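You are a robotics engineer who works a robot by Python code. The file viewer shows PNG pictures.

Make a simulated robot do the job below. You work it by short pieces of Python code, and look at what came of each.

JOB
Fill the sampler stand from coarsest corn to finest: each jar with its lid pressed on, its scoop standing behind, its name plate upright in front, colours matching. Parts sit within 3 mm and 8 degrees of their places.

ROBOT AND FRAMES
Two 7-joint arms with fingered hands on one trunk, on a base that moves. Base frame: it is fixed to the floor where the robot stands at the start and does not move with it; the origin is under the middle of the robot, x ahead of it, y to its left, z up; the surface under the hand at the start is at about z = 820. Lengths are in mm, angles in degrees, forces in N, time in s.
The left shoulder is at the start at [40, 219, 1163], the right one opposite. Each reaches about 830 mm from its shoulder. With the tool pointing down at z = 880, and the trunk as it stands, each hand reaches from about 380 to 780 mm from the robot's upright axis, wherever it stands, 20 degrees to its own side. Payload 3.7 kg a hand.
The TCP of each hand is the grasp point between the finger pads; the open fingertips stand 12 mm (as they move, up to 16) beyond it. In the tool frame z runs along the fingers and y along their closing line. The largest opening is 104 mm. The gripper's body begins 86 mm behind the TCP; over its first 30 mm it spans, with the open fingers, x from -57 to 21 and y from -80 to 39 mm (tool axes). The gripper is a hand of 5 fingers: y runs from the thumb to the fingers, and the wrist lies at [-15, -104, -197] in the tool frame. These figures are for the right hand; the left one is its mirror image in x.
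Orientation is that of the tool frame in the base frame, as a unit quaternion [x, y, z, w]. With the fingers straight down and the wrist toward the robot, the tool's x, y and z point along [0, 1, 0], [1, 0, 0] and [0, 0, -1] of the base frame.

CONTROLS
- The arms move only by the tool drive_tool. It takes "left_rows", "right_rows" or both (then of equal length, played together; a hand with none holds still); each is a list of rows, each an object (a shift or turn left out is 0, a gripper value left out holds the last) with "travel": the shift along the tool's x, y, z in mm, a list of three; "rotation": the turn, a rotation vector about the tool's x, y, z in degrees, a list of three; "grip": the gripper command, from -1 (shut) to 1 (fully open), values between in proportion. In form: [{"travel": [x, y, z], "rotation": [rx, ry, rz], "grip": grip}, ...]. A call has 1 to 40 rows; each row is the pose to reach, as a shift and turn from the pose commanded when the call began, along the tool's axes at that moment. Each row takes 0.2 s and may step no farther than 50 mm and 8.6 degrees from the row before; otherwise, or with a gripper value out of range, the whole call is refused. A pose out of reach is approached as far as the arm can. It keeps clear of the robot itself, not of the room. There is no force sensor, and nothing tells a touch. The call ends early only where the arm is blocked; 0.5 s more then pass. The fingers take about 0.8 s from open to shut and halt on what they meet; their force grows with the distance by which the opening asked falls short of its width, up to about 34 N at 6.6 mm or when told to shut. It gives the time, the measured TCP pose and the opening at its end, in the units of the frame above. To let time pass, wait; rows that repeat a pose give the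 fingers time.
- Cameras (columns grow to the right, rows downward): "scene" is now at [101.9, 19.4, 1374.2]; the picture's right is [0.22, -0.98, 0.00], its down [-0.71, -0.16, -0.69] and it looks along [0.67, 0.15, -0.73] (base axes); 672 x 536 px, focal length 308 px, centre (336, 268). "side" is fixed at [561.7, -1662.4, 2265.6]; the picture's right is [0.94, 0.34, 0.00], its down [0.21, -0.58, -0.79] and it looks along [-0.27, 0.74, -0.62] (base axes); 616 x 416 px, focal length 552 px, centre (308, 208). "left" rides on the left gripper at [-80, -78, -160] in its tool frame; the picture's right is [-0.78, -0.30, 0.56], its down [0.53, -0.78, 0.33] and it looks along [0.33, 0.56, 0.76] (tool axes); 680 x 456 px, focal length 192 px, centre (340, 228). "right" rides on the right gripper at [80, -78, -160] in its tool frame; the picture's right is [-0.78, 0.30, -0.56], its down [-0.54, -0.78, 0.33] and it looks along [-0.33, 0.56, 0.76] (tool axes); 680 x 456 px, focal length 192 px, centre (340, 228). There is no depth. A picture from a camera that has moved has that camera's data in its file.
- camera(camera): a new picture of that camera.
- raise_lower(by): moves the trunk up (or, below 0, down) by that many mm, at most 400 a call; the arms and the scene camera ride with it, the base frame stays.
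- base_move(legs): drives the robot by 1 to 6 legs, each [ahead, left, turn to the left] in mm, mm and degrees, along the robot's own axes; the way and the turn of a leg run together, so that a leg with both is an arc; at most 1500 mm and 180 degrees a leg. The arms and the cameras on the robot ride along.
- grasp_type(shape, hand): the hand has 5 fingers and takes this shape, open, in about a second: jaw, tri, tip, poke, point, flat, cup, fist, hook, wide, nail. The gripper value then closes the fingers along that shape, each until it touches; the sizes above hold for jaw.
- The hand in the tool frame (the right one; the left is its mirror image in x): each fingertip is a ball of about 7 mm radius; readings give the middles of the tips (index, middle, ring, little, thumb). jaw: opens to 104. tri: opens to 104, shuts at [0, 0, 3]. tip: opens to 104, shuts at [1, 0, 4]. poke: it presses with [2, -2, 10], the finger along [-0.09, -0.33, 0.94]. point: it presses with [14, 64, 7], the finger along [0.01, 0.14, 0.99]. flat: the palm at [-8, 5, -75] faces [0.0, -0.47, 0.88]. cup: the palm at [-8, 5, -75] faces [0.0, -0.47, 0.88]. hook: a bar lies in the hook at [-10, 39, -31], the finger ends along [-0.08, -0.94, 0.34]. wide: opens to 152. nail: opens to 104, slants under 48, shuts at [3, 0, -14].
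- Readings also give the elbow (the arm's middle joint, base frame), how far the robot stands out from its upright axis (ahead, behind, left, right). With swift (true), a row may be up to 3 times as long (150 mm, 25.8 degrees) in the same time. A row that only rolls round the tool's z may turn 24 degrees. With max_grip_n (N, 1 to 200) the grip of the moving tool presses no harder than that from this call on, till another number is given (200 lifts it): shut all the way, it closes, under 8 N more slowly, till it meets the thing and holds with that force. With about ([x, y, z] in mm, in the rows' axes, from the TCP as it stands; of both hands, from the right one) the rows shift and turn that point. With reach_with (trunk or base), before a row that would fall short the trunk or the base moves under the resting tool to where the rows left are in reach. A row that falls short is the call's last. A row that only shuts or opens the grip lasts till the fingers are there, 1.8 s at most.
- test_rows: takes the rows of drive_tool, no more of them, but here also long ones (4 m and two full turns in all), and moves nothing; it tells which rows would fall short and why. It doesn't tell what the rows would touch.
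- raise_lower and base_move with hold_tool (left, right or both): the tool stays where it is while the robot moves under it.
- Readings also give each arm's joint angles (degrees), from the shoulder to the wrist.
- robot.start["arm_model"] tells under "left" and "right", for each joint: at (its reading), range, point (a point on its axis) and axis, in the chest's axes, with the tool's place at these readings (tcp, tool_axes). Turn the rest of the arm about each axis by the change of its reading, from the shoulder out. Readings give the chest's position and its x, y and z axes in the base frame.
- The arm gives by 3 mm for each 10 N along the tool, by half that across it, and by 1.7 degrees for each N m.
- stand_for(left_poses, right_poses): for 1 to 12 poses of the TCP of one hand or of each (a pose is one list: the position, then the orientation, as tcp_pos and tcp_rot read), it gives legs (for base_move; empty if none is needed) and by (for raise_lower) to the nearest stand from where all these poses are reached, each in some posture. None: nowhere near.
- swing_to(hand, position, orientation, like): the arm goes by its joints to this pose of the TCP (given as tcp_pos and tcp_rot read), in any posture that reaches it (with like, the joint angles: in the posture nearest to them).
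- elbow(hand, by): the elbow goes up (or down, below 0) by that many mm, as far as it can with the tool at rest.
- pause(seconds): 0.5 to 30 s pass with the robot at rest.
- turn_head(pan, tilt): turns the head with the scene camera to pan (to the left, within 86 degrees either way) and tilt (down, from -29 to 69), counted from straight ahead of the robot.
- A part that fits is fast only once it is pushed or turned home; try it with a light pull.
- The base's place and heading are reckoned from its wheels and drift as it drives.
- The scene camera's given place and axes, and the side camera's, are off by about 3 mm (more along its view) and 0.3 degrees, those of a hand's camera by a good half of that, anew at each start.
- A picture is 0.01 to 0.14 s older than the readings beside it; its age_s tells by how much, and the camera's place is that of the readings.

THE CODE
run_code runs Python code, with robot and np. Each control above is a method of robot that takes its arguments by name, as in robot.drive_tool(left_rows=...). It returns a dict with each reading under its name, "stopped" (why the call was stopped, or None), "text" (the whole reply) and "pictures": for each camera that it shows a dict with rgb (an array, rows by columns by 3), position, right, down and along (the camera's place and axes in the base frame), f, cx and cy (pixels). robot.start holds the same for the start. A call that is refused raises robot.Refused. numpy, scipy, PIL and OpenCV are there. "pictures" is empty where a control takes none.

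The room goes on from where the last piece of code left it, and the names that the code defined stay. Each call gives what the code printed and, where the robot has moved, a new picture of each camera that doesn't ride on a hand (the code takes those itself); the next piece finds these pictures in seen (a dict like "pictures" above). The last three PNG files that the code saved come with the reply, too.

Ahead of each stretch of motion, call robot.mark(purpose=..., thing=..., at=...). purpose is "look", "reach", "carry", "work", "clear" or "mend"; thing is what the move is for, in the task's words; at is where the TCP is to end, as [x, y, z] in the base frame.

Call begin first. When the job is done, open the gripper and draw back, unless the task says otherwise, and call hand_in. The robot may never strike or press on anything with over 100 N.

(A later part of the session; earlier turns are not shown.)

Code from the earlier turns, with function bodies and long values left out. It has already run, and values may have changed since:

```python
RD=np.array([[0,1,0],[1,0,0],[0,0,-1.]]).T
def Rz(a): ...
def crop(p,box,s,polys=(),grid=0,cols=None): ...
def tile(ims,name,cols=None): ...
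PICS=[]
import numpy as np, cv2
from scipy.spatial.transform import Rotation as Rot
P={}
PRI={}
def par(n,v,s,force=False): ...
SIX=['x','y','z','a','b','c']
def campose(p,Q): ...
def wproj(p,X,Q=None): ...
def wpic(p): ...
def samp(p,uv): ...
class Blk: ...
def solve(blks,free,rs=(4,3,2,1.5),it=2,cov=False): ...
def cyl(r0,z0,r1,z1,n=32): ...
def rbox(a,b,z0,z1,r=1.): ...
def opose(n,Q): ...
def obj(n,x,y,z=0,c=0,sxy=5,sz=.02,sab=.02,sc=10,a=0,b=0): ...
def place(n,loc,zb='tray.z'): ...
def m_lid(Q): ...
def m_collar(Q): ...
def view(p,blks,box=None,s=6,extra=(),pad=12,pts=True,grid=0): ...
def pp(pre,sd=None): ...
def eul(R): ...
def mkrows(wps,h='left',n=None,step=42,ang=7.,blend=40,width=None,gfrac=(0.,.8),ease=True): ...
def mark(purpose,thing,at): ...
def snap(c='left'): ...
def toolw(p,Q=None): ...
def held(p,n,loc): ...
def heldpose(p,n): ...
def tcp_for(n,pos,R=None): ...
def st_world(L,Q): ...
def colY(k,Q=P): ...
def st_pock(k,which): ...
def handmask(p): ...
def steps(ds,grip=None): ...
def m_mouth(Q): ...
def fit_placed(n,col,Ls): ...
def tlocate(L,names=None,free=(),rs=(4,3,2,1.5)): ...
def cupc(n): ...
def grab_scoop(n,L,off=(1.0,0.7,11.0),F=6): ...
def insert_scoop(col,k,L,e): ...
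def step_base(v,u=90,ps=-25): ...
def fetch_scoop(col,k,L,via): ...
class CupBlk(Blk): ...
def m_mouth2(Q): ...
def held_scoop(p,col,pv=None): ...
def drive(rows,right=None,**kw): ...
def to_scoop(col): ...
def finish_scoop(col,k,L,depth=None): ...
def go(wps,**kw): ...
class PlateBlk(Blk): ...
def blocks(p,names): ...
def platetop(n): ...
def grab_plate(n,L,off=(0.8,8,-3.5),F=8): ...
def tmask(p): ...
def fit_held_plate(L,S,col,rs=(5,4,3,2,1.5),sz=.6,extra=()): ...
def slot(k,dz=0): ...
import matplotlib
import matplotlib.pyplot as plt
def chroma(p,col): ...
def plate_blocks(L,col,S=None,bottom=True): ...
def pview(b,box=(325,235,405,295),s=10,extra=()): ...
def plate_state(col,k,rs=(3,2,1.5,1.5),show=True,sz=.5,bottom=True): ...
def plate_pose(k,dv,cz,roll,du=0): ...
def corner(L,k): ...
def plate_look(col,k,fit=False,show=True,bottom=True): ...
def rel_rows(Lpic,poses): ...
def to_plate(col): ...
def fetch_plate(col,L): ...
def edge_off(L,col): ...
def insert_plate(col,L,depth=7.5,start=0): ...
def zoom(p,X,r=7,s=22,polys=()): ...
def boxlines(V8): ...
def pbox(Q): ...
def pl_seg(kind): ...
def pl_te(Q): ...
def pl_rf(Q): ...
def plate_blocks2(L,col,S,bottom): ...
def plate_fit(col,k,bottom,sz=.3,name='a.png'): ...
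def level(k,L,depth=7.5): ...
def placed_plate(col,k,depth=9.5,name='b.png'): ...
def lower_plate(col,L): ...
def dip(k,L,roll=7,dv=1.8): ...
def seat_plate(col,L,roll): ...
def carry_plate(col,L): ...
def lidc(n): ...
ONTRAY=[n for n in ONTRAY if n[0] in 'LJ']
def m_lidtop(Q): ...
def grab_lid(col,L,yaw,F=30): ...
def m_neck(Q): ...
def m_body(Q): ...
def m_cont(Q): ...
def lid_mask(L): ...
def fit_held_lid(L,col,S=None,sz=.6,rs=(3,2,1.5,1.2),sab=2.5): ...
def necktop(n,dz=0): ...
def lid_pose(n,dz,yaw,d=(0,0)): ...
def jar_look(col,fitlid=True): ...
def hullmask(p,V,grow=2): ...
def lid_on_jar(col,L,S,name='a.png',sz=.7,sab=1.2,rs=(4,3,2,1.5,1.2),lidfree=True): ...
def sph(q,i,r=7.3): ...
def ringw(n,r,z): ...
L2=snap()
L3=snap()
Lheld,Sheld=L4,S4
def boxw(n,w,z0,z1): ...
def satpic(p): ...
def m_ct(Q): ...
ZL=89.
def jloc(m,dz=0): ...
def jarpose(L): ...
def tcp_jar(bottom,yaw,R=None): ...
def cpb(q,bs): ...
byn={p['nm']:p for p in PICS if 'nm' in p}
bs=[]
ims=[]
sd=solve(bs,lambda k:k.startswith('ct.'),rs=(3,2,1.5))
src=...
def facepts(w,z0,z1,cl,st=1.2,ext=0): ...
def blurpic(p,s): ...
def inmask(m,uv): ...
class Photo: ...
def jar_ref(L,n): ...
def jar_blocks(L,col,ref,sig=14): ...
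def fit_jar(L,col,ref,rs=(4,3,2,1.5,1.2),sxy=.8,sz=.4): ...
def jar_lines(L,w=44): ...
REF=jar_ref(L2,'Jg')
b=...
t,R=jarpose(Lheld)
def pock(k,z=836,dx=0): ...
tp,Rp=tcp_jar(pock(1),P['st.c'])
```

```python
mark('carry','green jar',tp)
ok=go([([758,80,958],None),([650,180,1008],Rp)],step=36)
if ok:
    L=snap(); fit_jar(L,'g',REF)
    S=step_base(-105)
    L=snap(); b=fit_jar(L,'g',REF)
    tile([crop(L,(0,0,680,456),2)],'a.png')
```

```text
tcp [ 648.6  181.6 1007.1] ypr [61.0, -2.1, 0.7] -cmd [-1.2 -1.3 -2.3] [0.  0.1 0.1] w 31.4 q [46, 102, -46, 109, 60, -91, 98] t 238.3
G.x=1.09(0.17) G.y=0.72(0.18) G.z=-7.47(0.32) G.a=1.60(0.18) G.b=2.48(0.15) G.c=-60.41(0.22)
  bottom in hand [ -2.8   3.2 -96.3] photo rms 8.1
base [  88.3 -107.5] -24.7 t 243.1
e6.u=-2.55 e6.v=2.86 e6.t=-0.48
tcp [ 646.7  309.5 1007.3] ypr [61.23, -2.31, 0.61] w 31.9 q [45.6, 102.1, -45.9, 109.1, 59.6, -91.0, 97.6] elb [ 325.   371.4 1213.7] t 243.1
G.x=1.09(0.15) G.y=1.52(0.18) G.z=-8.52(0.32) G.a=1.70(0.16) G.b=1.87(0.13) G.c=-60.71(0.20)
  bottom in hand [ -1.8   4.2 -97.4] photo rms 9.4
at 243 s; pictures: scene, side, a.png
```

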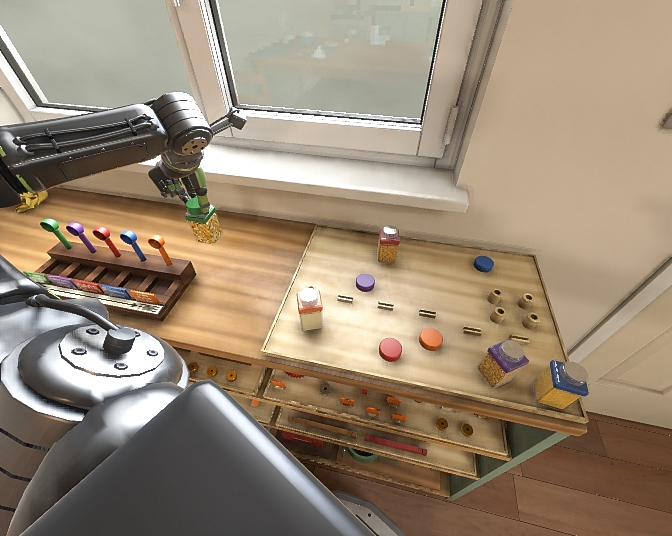

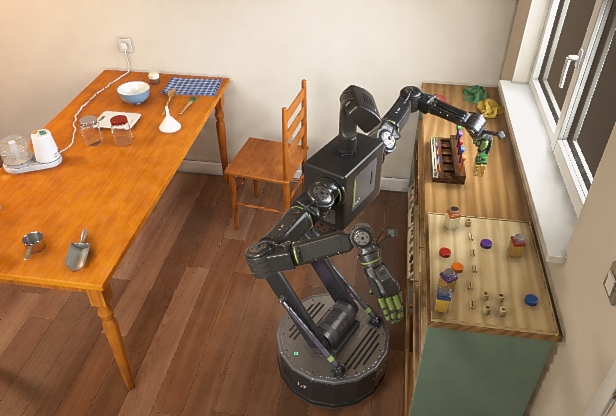

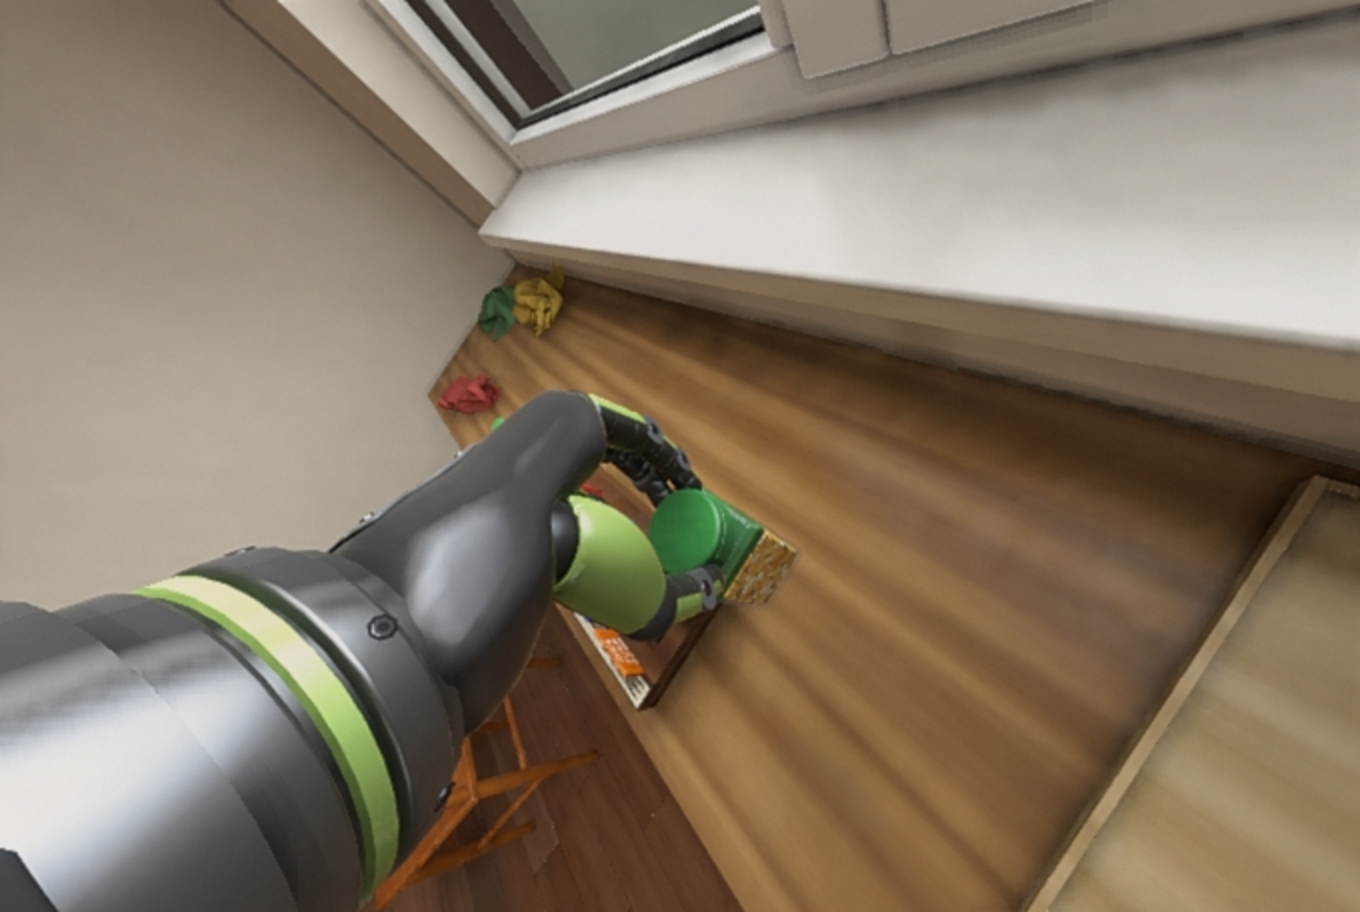

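```python
P['G.z']=-7.4; P['G.x']=0.8; P['G.y']=.7; b=fit_jar(L,'g',REF,sz=.15,sxy=.4)
tp,Rp=tcp_jar(pock(1),P['st.c']); hov,_=tcp_jar(pock(1,888,-6),P['st.c'])
mark('carry','green jar',tp)
ok=go([([524,318,1008],Rp),([522,520,1004],None),(hov,None)],step=42,blend=50)
L=snap(); S=snap('scene')
c=wproj(S,pock(1,880)).astype(int); print(c)
tile([crop(L,(290,190,530,400),4),crop(S,(max(0,c[0]-50),c[1]-60,max(0,c[0]-50)+130,c[1]+50),7)],'a.png')
```

```text
G.x=0.77(0.11) G.y=1.14(0.14) G.z=-7.58(0.14) G.a=1.81(0.15) G.b=1.81(0.12) G.c=-60.71(0.20)
  bottom in hand [ -2.    3.9 -96.5] photo rms 9.5
tcp [529.9 656.6 986.9] ypr [61.2, -2.2, 0.5] -cmd [ 0.2 -4.7  2.3] [-0.2  0.3 -0.2] w 32.0 q [65, 118, -86, 60, 89, -46, 36] t 246.8
[ 49 257]
at 247 s; pictures: scene, side, a.png
```

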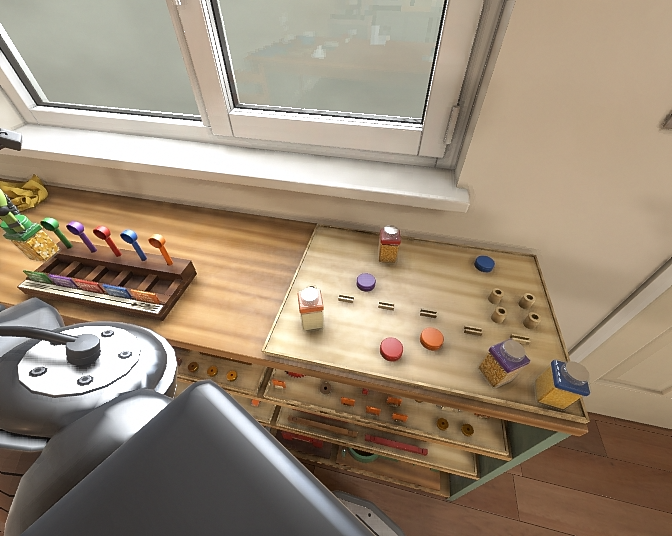

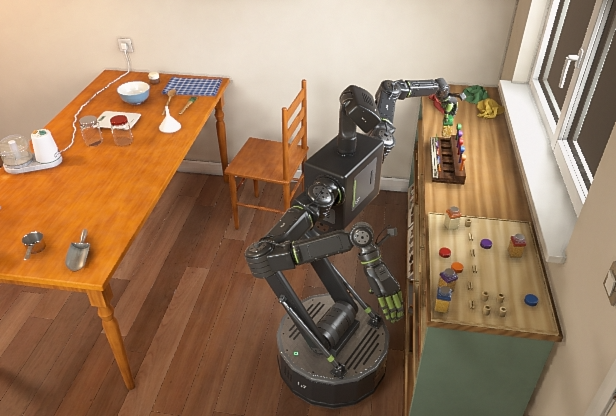

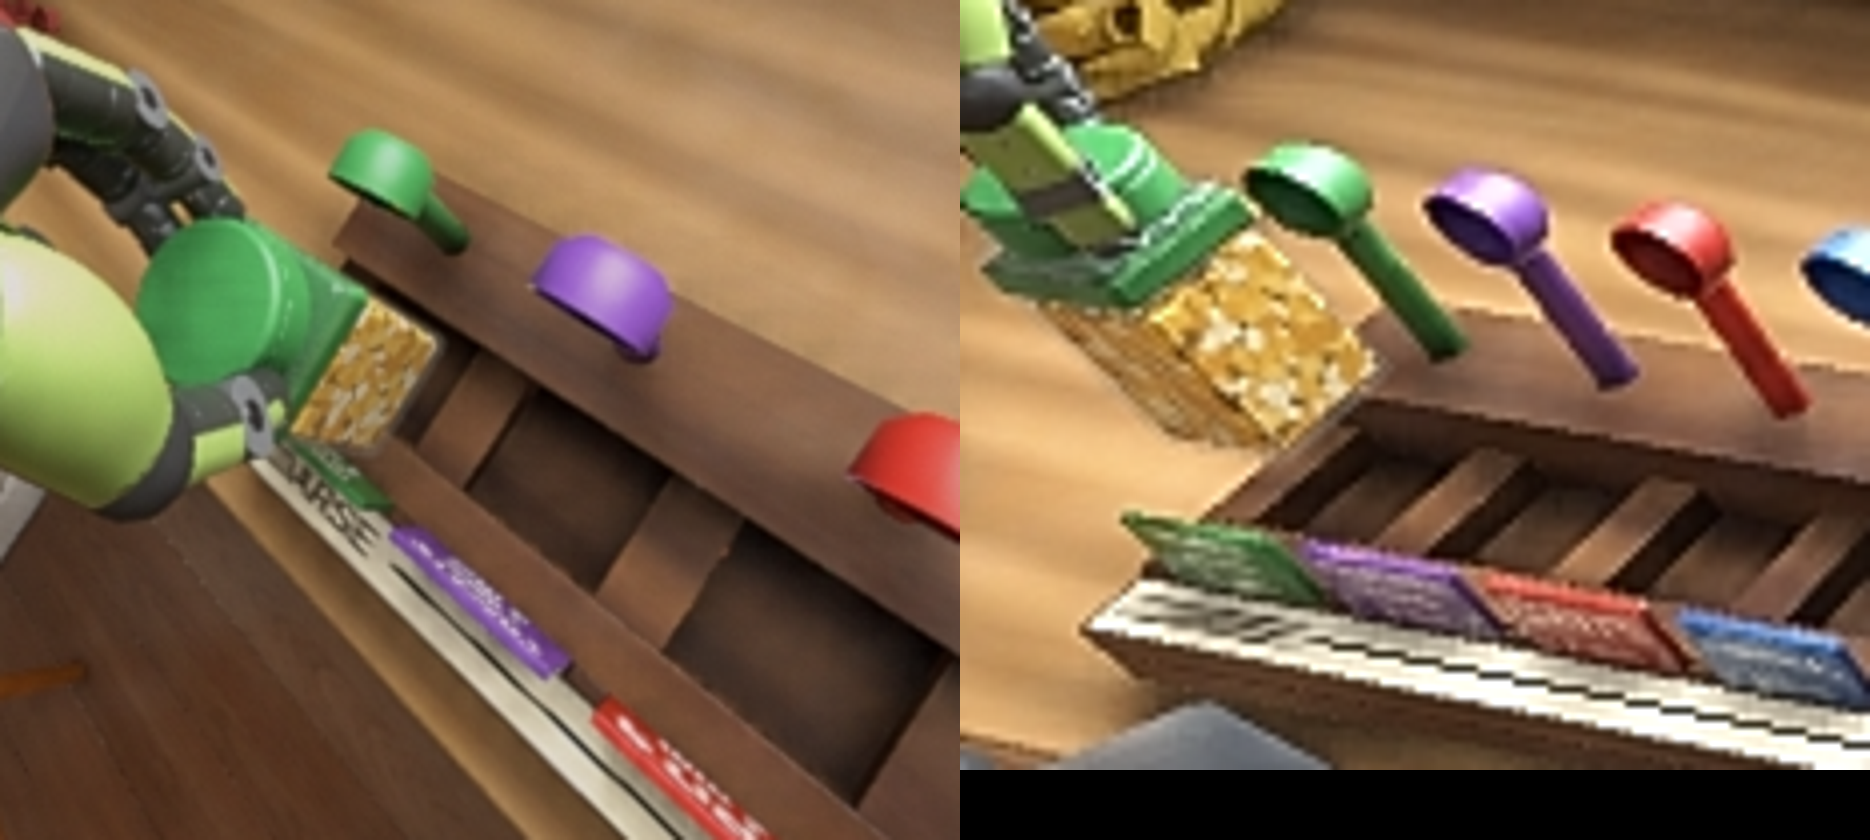

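```python
src='''
def jar_hull(L,pad=0):
    t,R=jarpose(L); return np.r_[rbox(46+pad,46+pad,0,81,2),cyl(22,81,22,98)]@R.T+t
def occl(p,L,r=2):
    m=hullmask(p,jar_hull(L),r)
    for k in range(1,6):
        y=colY(k)
        m|=hullmask(p,st_world(rbox(5,57,850,879,.5)+[P['sd.sx'],y,0],P),1)
        c=cyl(15,-9,15,10,16); m|=hullmask(p,st_world(np.c_[c[:,2],c[:,0]+y,c[:,1]+938],P),2)|hullmask(p,st_world(cyl(6,868,6,930,12)+[0,y,0],P),1)
        if k in INSTAND: m|=hullmask(p,st_world(np.r_[rbox(46,46,850,917,2),cyl(22,917,22,934)]+[-50,y,0],P),2)
    return m
def st_railfront(Q):
    w=Q['sd.w']/2-3; return st_world([[Q['sd.rx0'],w,Q['sd.z1']],[Q['sd.rx0'],-w,Q['sd.z1']]],Q)
def st_railback(Q):
    w=Q['sd.w']/2; b_,z=Q['sd.rx1'],Q['sd.z1']; return st_world([[b_,w-3,z],[b_,-w+3,z],[b_-3,w,z],[Q['sd.rx0']+3,w,z],[b_-3,-w,z],[Q['sd.rx0']+3,-w,z]],Q)
def jar_at_stand(L,S,k,col,ref,name='a.png',fit=True,rs=(6,4,3,2,1.5)):
    for j in SIX: P[L['nm']+'.'+j]=0
    if fit: bj=fit_jar(L,col,ref,sz=.15,sxy=.4)
    b=None
    for rr in (rs[:2],rs[2:]):
        Lm=dict(L); Lm['mask']=handmask(L)|occl(L,L)
        b=[Blk(Lm,st_pock(j,'FLR'),'segs',thr=7,sig=.6) for j in range(1,6) if j not in INSTAND]+[Blk(Lm,st_railback,'segs',thr=10,sig=.6),Blk(Lm,st_railfront,'segs',thr=8,sig=.7)]
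        sd=solve(b,lambda n:n.split('.')[0]==L['nm'],rs=rr)
    pp(L['nm']+'.',sd)
    t,R=jarpose(L); e=Rz(-P['st.c'])@(t-pock(k,850.1)); print('bottom-pocket',e.round(2).tolist(),'ypr',(eul(R@RD)-[P['st.c'],0,0]).round(1).tolist(),'tool',toolw(L)[0].round(1))
    if name:
        h=P['sd.pw']/2; y=colY(k); pk=[st_world([[P['sd.px0'],y+h,850.1],[P['sd.px0'],y-h,850.1],[P['sd.rx0'],y-h,850.1],[P['sd.rx0'],y+h,850.1],[P['sd.px0'],y+h,850.1]],P)]
        ims=[view(L,cpb(L,b),(320,225,480,375),6,jar_lines(L))]
        if S is not None:
            c=wproj(S,pock(k,870)).astype(int); x0=max(0,c[0]-42); ims.append(crop(wpic(S),(x0,c[1]-45,x0+85,c[1]+35),11,jar_lines(L)+pk))
        tile(ims,name)
    return e
'''
open('/workdir/jarlib.py','a').write(src); exec(src); INSTAND=[]
e=jar_at_stand(L,S,1,'g',REF)
```

```text
G.x=1.15(0.11) G.y=1.23(0.14) G.z=-7.85(0.14) G.a=0.30(0.15) G.b=1.64(0.11) G.c=-61.25(0.18)
  bottom in hand [ -1.4   1.7 -96.8] photo rms 10.0
l204.x=0.36(0.38) l204.y=-0.02(0.40) l204.z=-1.23(0.35) l204.a=0.06(0.07) l204.b=-0.06(0.08) l204.c=0.16(0.06)
bottom-pocket [-4.37, -4.99, 40.06] ypr [-0.8, -1.0, -0.6] tool [529.9 656.9 987. ]
at 247 s; pictures: a.png
```

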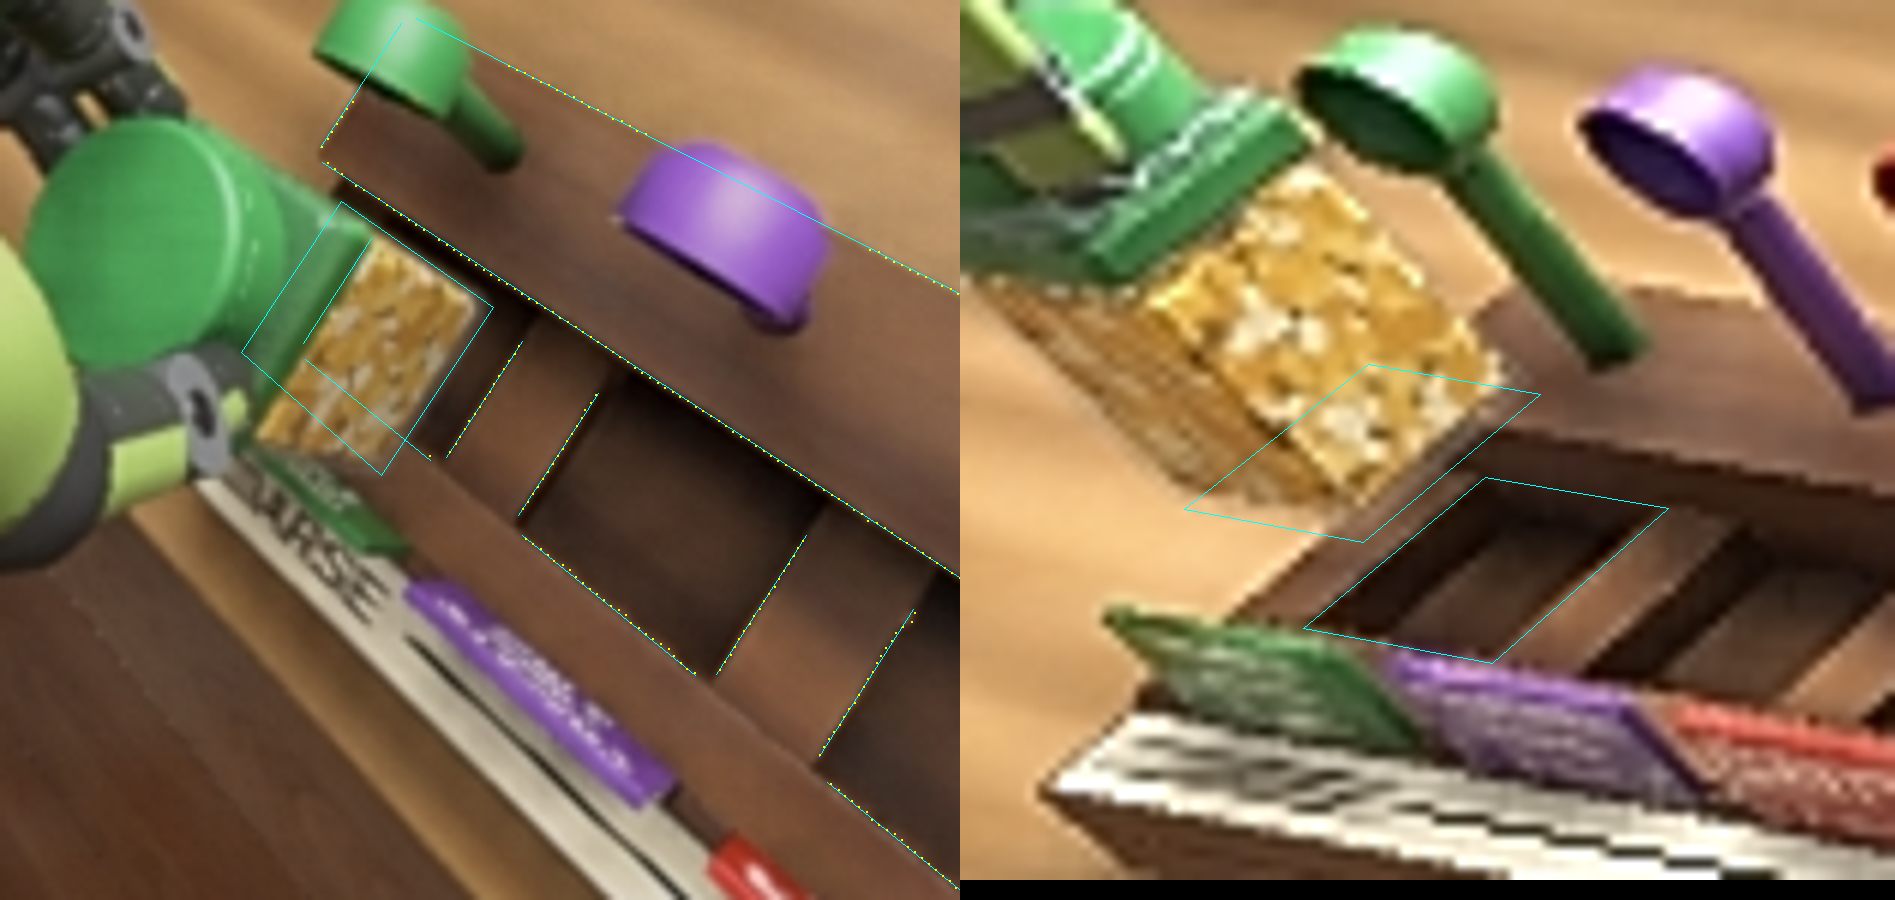

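```python
def jar_pose(k,z,dx=0,dy=0): return tcp_jar(st_world([[-50+dx,colY(k)+dy,z]],P)[0],P['st.c'])
drive(rel_rows(L,[jar_pose(1,882,-4,-2),jar_pose(1,868,-4),jar_pose(1,858,-2),jar_pose(1,854.5,-1)]))
L=snap(); S=snap('scene'); e=jar_at_stand(L,S,1,'g',REF)
```

```text
tcp [533.7 662.1 949.9] ypr [62.2, -1.5, 1.5] -cmd [-1.3 -3.2  0.9] [ 0.2 -0.1 -0.1] w 32.0 q [66, 115, -92, 58, 88, -42, 40] t 247.9
G.x=1.21(0.11) G.y=1.07(0.14) G.z=-8.00(0.14) G.a=0.20(0.16) G.b=1.26(0.12) G.c=-61.10(0.20)
  bottom in hand [ -0.7   1.4 -97. ] photo rms 8.2
l206.x=0.16(0.36) l206.y=0.72(0.37) l206.z=-1.94(0.32) l206.a=0.02(0.08) l206.b=0.10(0.08) l206.c=0.11(0.07)
bottom-pocket [-0.2, 1.14, 3.67] ypr [0.3, -0.7, 0.3] tool [534.4 661.6 950.7]
at 248 s; pictures: scene, side, a.png
```

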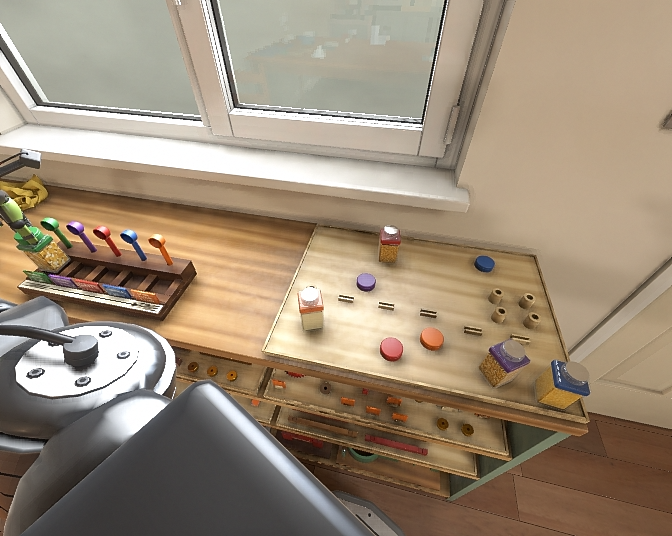

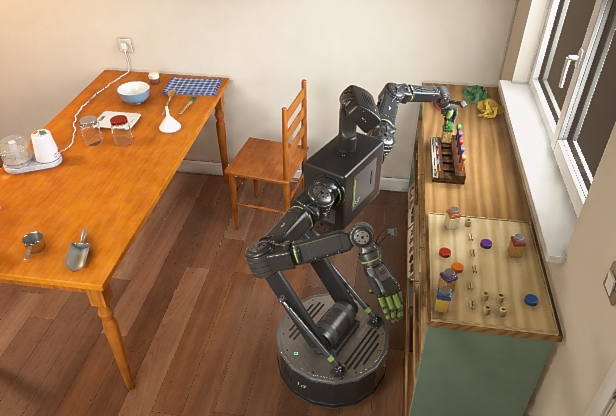

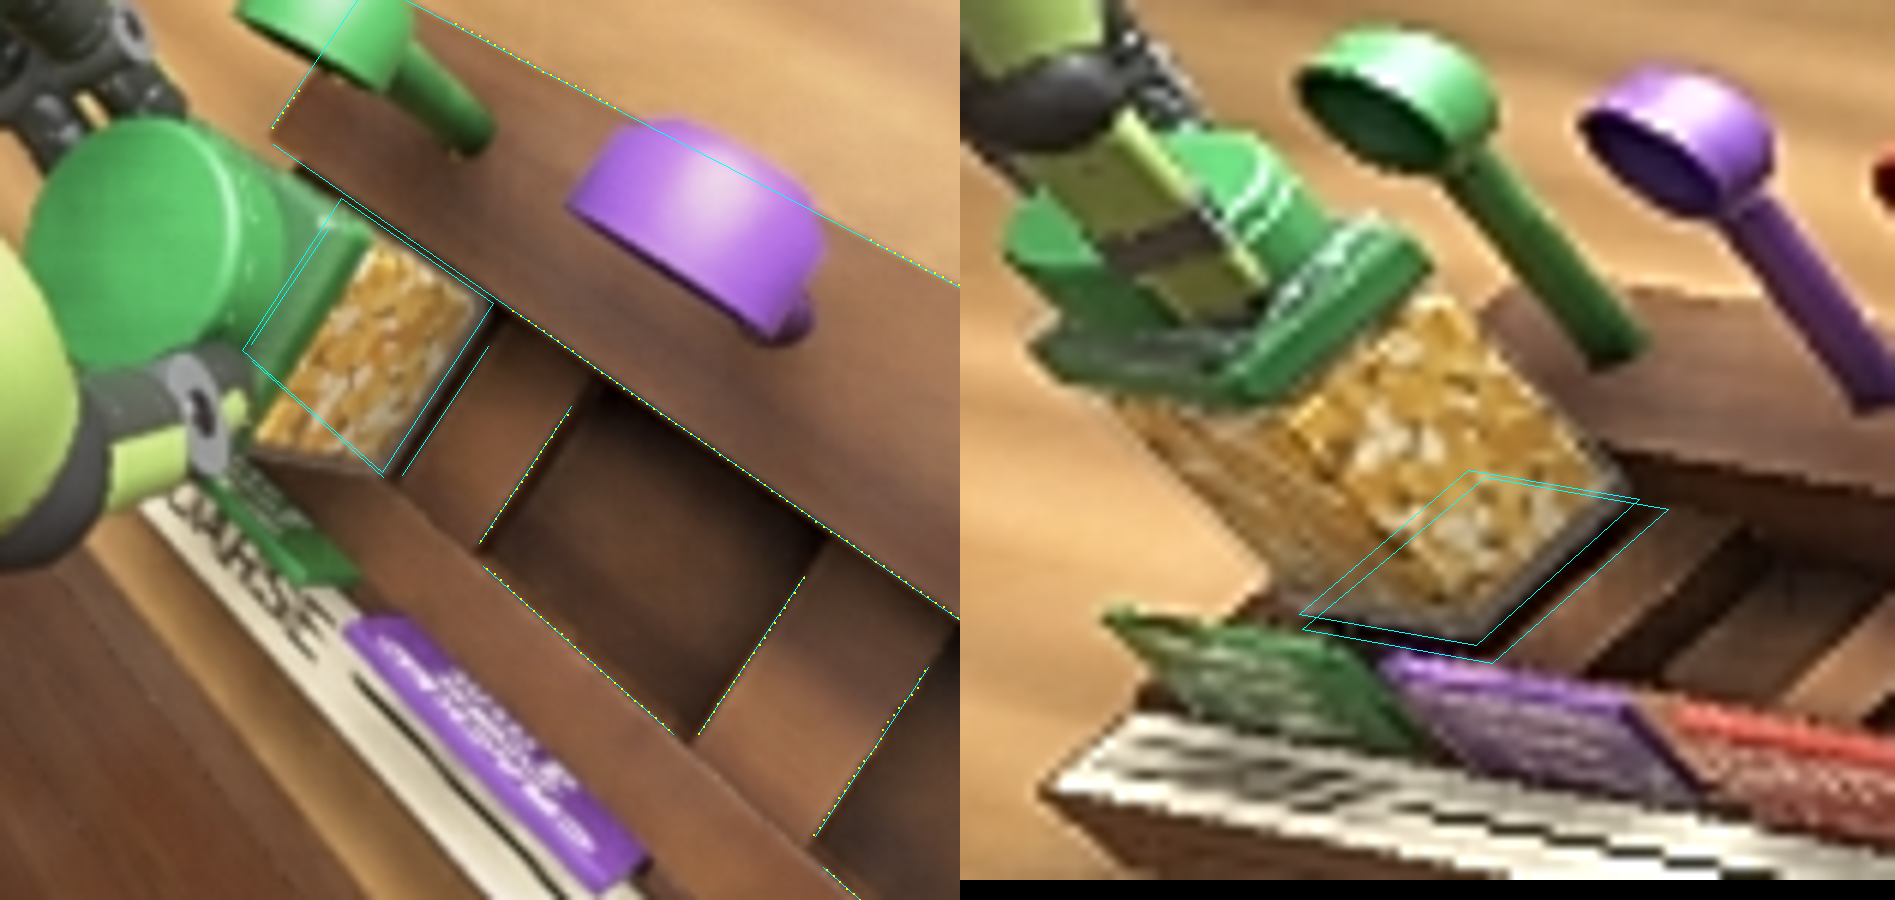

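```python
drive(steps([[0.2,-1.1,-1.5],[0.2,-1.1,-5],[0.2,-1.1,-8.5]]))
L=snap(); S=snap('scene'); e=jar_at_stand(L,S,1,'g',REF)
```

```text
tcp [534.  660.7 945.4] ypr [62.0, -1.6, 1.5] -cmd [-1.2 -3.5  4.9] [ 0.2 -0.2 -0.2] w 32.1 q [66, 115, -94, 57, 88, -41, 40] t 248.9
G.x=1.47(0.11) G.y=1.12(0.15) G.z=-8.17(0.14) G.a=0.74(0.17) G.b=1.41(0.13) G.c=-61.05(0.20)
  bottom in hand [ -0.7   2.3 -97.1] photo rms 8.6
l208.x=0.98(0.35) l208.y=0.93(0.36) l208.z=-0.44(0.31) l208.a=-0.03(0.08) l208.b=0.08(0.08) l208.c=-0.02(0.07)
bottom-pocket [-0.47, 0.75, -0.81] ypr [0.4, -0.2, 0.4] tool [534.8 660.7 946.4]
at 249 s; pictures: scene, side, a.png
```

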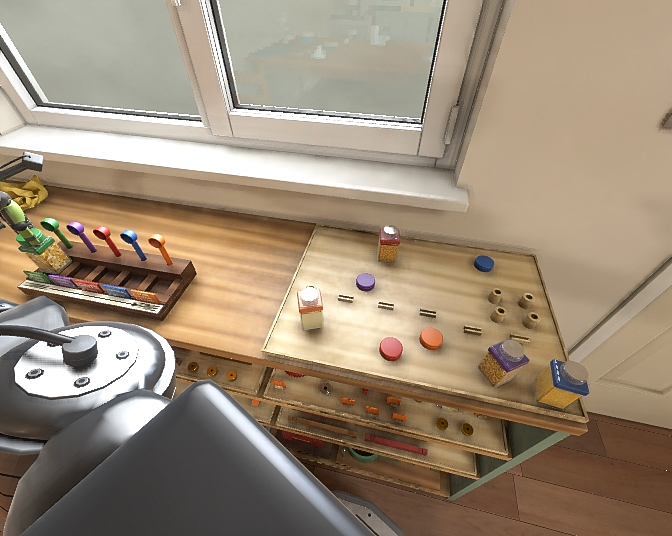

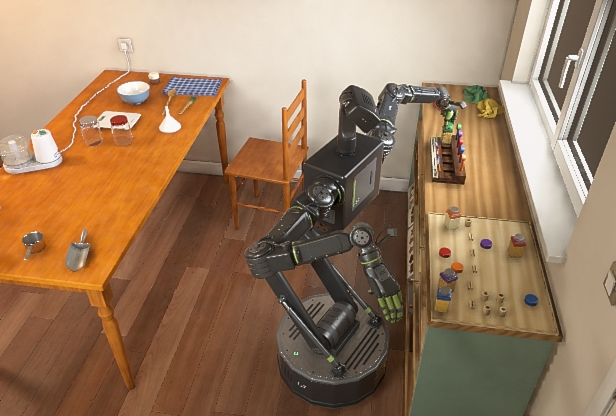

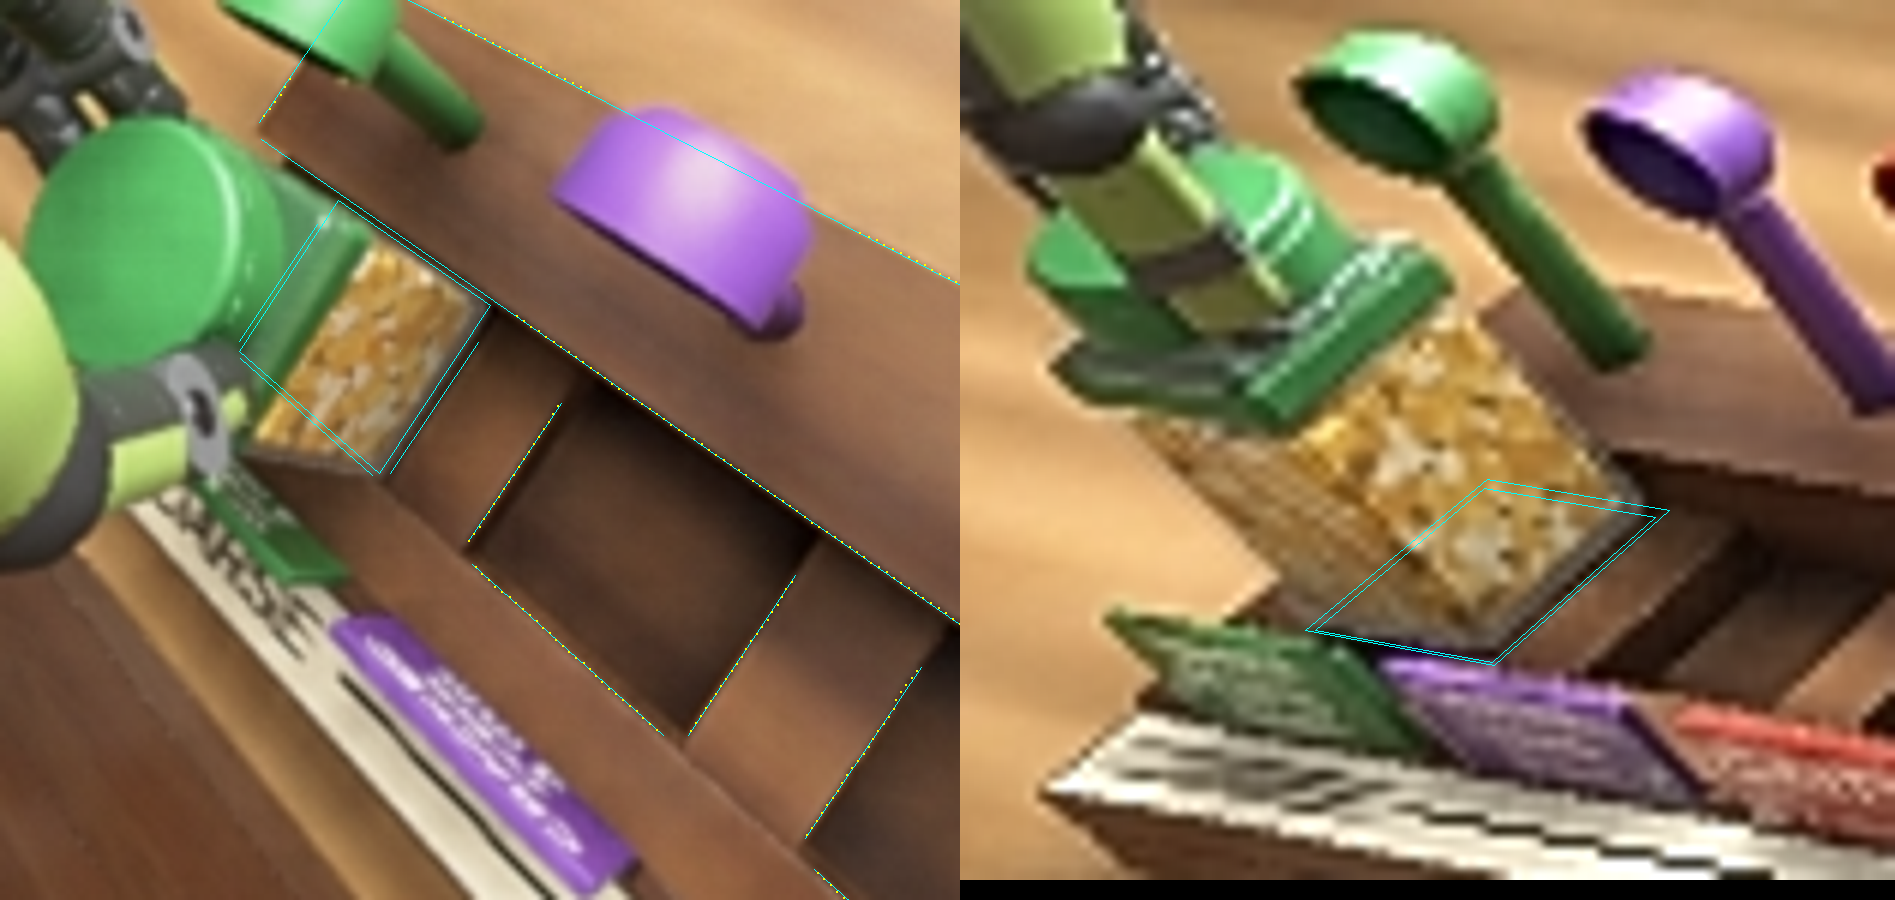

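```python
byn={p['nm']:p for p in PICS if 'nm' in p}
def enh(p,g=.6):
    q=dict(p); q['rgb']=(255*(p['rgb']/255.)**g).astype('u1'); return q
tile([crop(enh(byn['l206']),(355,255,415,315),15),crop(enh(L),(355,255,415,315),15)],'a.png')
c=wproj(S,pock(1,850)).astype(int)
tile([crop(enh(byn[k]),(c[0]-24,c[1]-20,c[0]+24,c[1]+16),13) for k in ('s205','s207','s209')],'b.png')
```

```text
at 249 s; pictures: a.png, b.png
```

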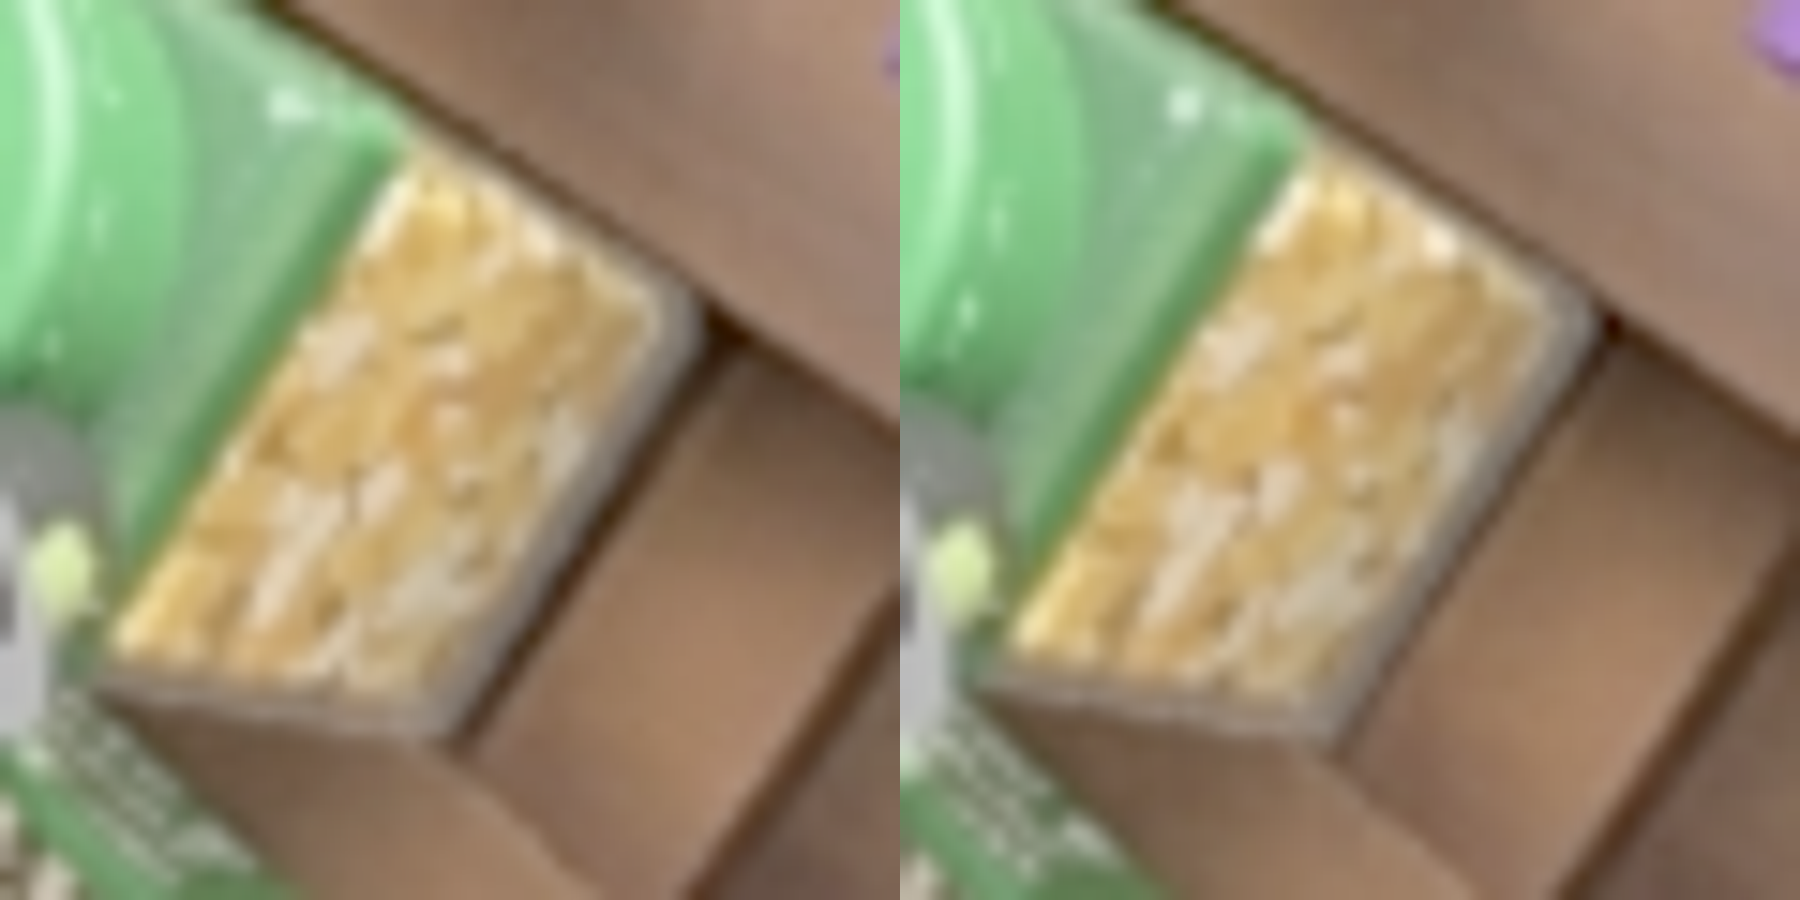

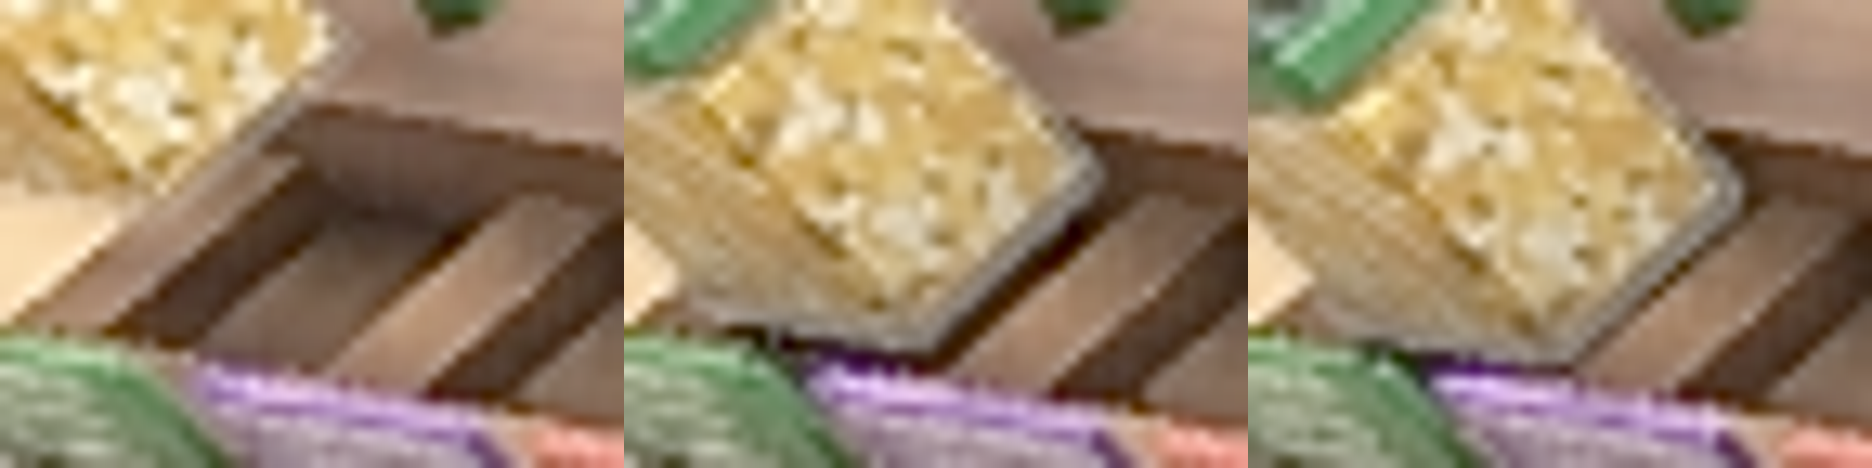

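```python
import matplotlib; matplotlib.use('Agg'); import matplotlib.pyplot as plt
def prof(p,fn,ss,ts):
    X=np.array([[fn(s,t) for t in ts] for s in ss]); return samp(p,wproj(p,X)).mean(1)
fig,ax=plt.subplots(2,3,figsize=(18,10))
ss=np.arange(14,30,.1)
for q,a in ((byn['l206'],ax[0]),(L,ax[1])):
    y=colY(1)
    # right side in the deck plane
    for rng,ls in (((-15,-3),'-'),((3,15),'--')):
        pr=prof(q,lambda s,t:st_world([[-50+t,y-s,850.1]],P)[0],ss,np.linspace(*rng,15))
        for j,cc in enumerate('rgb'): a[0].plot(ss,pr[:,j],cc+ls)
    a[0].axvline(23.75,c='k'); a[0].set_title(q['nm']+' right, deck plane'); a[0].grid()
    pr=prof(q,lambda s,t:st_world([[-50+s,y+t,868.4]],P)[0],ss,np.linspace(-24,-8,20))
    for j,cc in enumerate('rgb'): a[1].plot(ss,pr[:,j],cc)
    a[1].axvline(23.54,c='k'); a[1].set_title('back, rail plane'); a[1].grid()
    pr=prof(q,lambda s,t:st_world([[-50-s,y-21.3,850.1+t]],P)[0],ss,np.linspace(8,40,25))
    for j,cc in enumerate('rgb'): a[2].plot(ss,pr[:,j],cc)
    a[2].axvline(23.53,c='k'); a[2].set_title('front vertical edge'); a[2].grid()
plt.tight_layout(); plt.savefig('a.png',dpi=90); plt.close()
print(Rz(-P['st.c'])@(campose(L,P)[0]-pock(1,850.1)))
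```

```text
Traceback (most recent call last):
  File "code117", line 1, in <module>
    import matplotlib; matplotlib.use('Agg'); import matplotlib.pyplot as plt
    ^^^^^^^^^^^^^^^^^
ModuleNotFoundError: No module named 'matplotlib'
at 249 s; pictures: none, as the robot has not moved
```

```python
def prof(p,fn,ss,ts):
    X=np.array([[fn(s,t) for t in ts] for s in ss]); return samp(p,wproj(p,X)).mean(1)
ss=np.arange(17,28,.5); y=colY(1)
pr_=lambda nm,pr:[print('%-12s'%(nm+c),' '.join('%4d'%v for v in pr[:,j])) for j,c in ((0,' R'),(2,' B'))]
print('%-12s'%'s',' '.join('%4.1f'%v for v in ss))
for q in (byn['l206'],L):
    print(q['nm'],Rz(-P['st.c'])@(campose(q,P)[0]-pock(1,850.1)))
    pr_('right fr',prof(q,lambda s,t:st_world([[-50+t,y-s,850.1]],P)[0],ss,np.linspace(-16,-3,15)))
    pr_('right bk',prof(q,lambda s,t:st_world([[-50+t,y-s,850.1]],P)[0],ss,np.linspace(3,16,15)))
    pr_('back',prof(q,lambda s,t:st_world([[-50+s,y+t,868.4]],P)[0],ss,np.linspace(-24,-8,20)))
    pr_('front',prof(q,lambda s,t:st_world([[-50-s,y-21.3,850.1+t]],P)[0],ss,np.linspace(8,35,25)))
    pr_('p2 right',prof(q,lambda s,t:st_world([[-50+t,colY(2)-s,850.1]],P)[0],ss,np.linspace(-16,16,25)))
    pr_('p2 left',prof(q,lambda s,t:st_world([[-50+t,colY(2)+s,850.1]],P)[0],ss,np.linspace(-16,16,25)))
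    pr_('p2 front',prof(q,lambda s,t:st_world([[-50-s,colY(2)+t,850.1]],P)[0],ss,np.linspace(-16,16,25)))
    pr_('p2 back',prof(q,lambda s,t:st_world([[-50+s,colY(2)+t,868.4]],P)[0],ss,np.linspace(-16,16,25)))
```

```text
s            17.0 17.5 18.0 18.5 19.0 19.5 20.0 20.5 21.0 21.5 22.0 22.5 23.0 23.5 24.0 24.5 25.0 25.5 26.0 26.5 27.0 27.5
l206 [  30.1 -111.4  258.9]
right fr R    134  125  114  103   94   87   80   71   59   47   38   37   44   58   73   86   94   97   99   99  100  101
right fr B     79   75   69   65   63   61   58   51   40   27   16   12   15   24   35   43   47   47   46   45   44   44
right bk R    124  112  101   92   85   77   67   55   44   36   33   35   41   50   60   68   73   75   75   74   74   74
right bk B     81   75   69   65   61   56   47   36   25   16   11   10   14   20   26   31   34   34   33   31   30   31
back R        159  162  166  170  172  169  159  144  126  108   93   81   73   75   83   93  101  105  106  106  106  104
back B         76   81   88   97  104  107  103   94   81   68   56   44   36   36   41   49   54   56   56   55   55   54
front R       155  154  152  149  141  131  123  115  109  107  106  104   98   90   82   76   73   71   70   71   71   71
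front B        91   92   93   92   87   80   74   70   67   67   69   68   62   53   45   39   35   33   33   33   33   33
p2 right R     67   65   64   63   62   60   59   57   56   54   52   52   57   71   92  109  115  115  114  113  114  114
p2 right B     34   34   33   32   32   31   31   30   29   27   24   22   23   31   46   57   60   58   56   56   56   57
p2 left R      61   60   59   59   59   58   55   50   45   42   42   46   56   71   89  103  111  114  114  113  113  112
p2 left B      31   30   30   31   31   31   28   24   18   14   12   13   19   30   43   53   57   57   55   54   53   52
p2 front R     73   73   74   74   75   75   77   81   85   90   93   98  106  118  132  141  143  142  140  139  138  137
p2 front B     36   37   37   37   36   36   36   37   39   41   42   44   49   59   71   77   77   74   71   70   69   68
p2 back R      38   35   33   31   29   27   26   24   23   22   24   32   49   72   93  108  114  116  115  114  113  112
p2 back B      18   17   15   14   13   12   11   10    8    5    4    8   20   37   53   62   65   65   63   62   62   61
l208 [  30.3 -112.4  254.6]
right fr R    142  141  139  135  129  120  109   99   91   84   78   71   66   67   75   85   92   96   97   97   98   98
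right fr B     81   81   81   80   78   74   69   64   61   58   52   44   37   34   36   42   45   46   45   44   43   43
right bk R    138  138  136  131  122  110   99   90   83   76   66   56   50   51   57   65   71   73   73   72   72   73
right bk B     77   81   83   84   81   75   69   64   60   54   44   32   23   21   25   30   33   33   32   30   29   30
back R        163  166  170  176  181  182  176  162  142  119   99   82   72   72   79   89   96  100  102  101  101  100
back B         73   77   85   94  104  112  113  106   92   75   59   45   36   34   39   47   52   54   54   53   53   52
front R       158  156  154  153  148  138  128  119  111  106  105  104  101   93   83   75   71   69   69   69   70   71
front B        82   82   82   84   82   77   72   68   65   64   66   67   65   58   48   40   35   32   31   32   32   32
p2 right R     67   66   64   63   62   61   59   58   57   56   54   54   60   75   96  113  118  118  117  116  116  117
p2 right B     35   34   33   32   32   31   30   29   29   27   25   23   23   33   48   59   61   59   57   57   57   57
p2 left R      62   61   61   61   61   60   56   51   45   41   41   45   55   70   87  101  109  112  112  112  112  111
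p2 left B      31   31   31   31   31   31   28   23   18   13   11   13   19   29   42   51   55   55   54   52   51   51
p2 front R     74   75   75   76   76   77   79   84   90   96  100  104  110  121  132  139  140  139  137  136  136  135
p2 front B     37   37   37   37   36   36   36   38   41   44   45   47   51   60   69   75   75   72   70   69   68   67
p2 back R      41   38   36   34   32   30   28   27   25   24   24   32   49   72   94  110  116  117  117  116  115  114
p2 back B      19   18   17   15   14   13   12   11    9    6    4    8   20   37   53   64   66   66   64   63   63   62
at 249 s; pictures: none, as the robot has not moved
```

```python
src='''
def m_glass(Q,w=45.,r=2.5):
    return np.concatenate([rbox(w-2*r*(1-np.sin(a)),w-2*r*(1-np.sin(a)),r*(1-np.cos(a)),64,max(.2,r*np.sin(a)))[:16] for a in np.radians([0,22,45,68,90])]+[rbox(w,w,0,64,r)[16:]])
def glass_fit(L,k,ch=2):
    obj('GS',0,0,0,sxy=2,sz=.01,sab=.01,sc=1)
    def fn(Q):
        t,R=opose('GS',Q); return held(L,'G',lambda Q:m_glass(Q)@R.T+t-[0,0,ZL])(Q)
    q=dict(L); s=L['rgb'][...,ch].astype('f4'); q['f32']=np.dstack([s,s,s]); q['mask']=handmask(L)|hullmask(L,held(L,'G',jloc(m_collar))(P),3)
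    b=[Blk(q,fn,'hull',sign=-1,thr=12,sig=.4)]
    sd=solve(b,lambda n:n.startswith('GS.'),rs=(2,1.5,1.2,1)); t,R=jarpose(L); t=t+R@[P['GS.x'],P['GS.y'],0]
    e=Rz(-P['st.c'])@(t-pock(k,850.1)); print('  glass shift %.2f(%.2f) %.2f(%.2f) yaw %.2f n=%d -> e'%(P['GS.x'],sd['GS.x'],P['GS.y'],sd['GS.y'],P['GS.c'],len(b[0].i)),e.round(2).tolist())
    return e,b
'''
open('/workdir/jarlib.py','a').write(src); exec(src)
e,b=glass_fit(L,1); v0=view(L,cpb(L,b),(355,255,415,315),12)
mark('mend','green jar',tp)
drive(steps([[0.6,0.1,4.8],[2.2,0.4,4.8],[2.2,0.4,1.5],[2.0,0.4,-1.5]]))
L=snap(); S=snap('scene'); e=jar_at_stand(L,S,1,'g',REF); e,b=glass_fit(L,1)
tile([v0,view(L,cpb(L,b),(355,255,415,315),12)],'b.png')
```

```text
glass shift -1.11(0.13) -0.71(0.11) yaw 0.33 n=48 -> e [-1.58, 0.03, -0.82]
tcp [537.  660.8 945. ] ypr [62.2, -1.6, 1.7] -cmd [-0.2 -3.8  6. ] [ 0.4 -0.1 -0.1] w 32.1 q [66, 114, -94, 57, 88, -41, 41] t 250.1
G.x=1.29(0.11) G.y=1.39(0.15) G.z=-8.28(0.14) G.a=1.26(0.18) G.b=0.78(0.13) G.c=-61.18(0.20)
  bottom in hand [  0.1   3.3 -97.2] photo rms 8.9
l210.x=0.00 l210.y=0.00 l210.z=0.00 l210.a=0.00 l210.b=0.00 l210.c=0.00
bottom-pocket [0.94, 4.51, -2.31] ypr [0.2, -0.0, 1.6] tool [536.7 662.6 945. ]
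  glass shift -1.27(0.14) -0.90(0.11) yaw 0.41 n=46 -> e [-0.33, 3.61, -2.34]
at 250 s; pictures: scene, side, a.png, b.png
```

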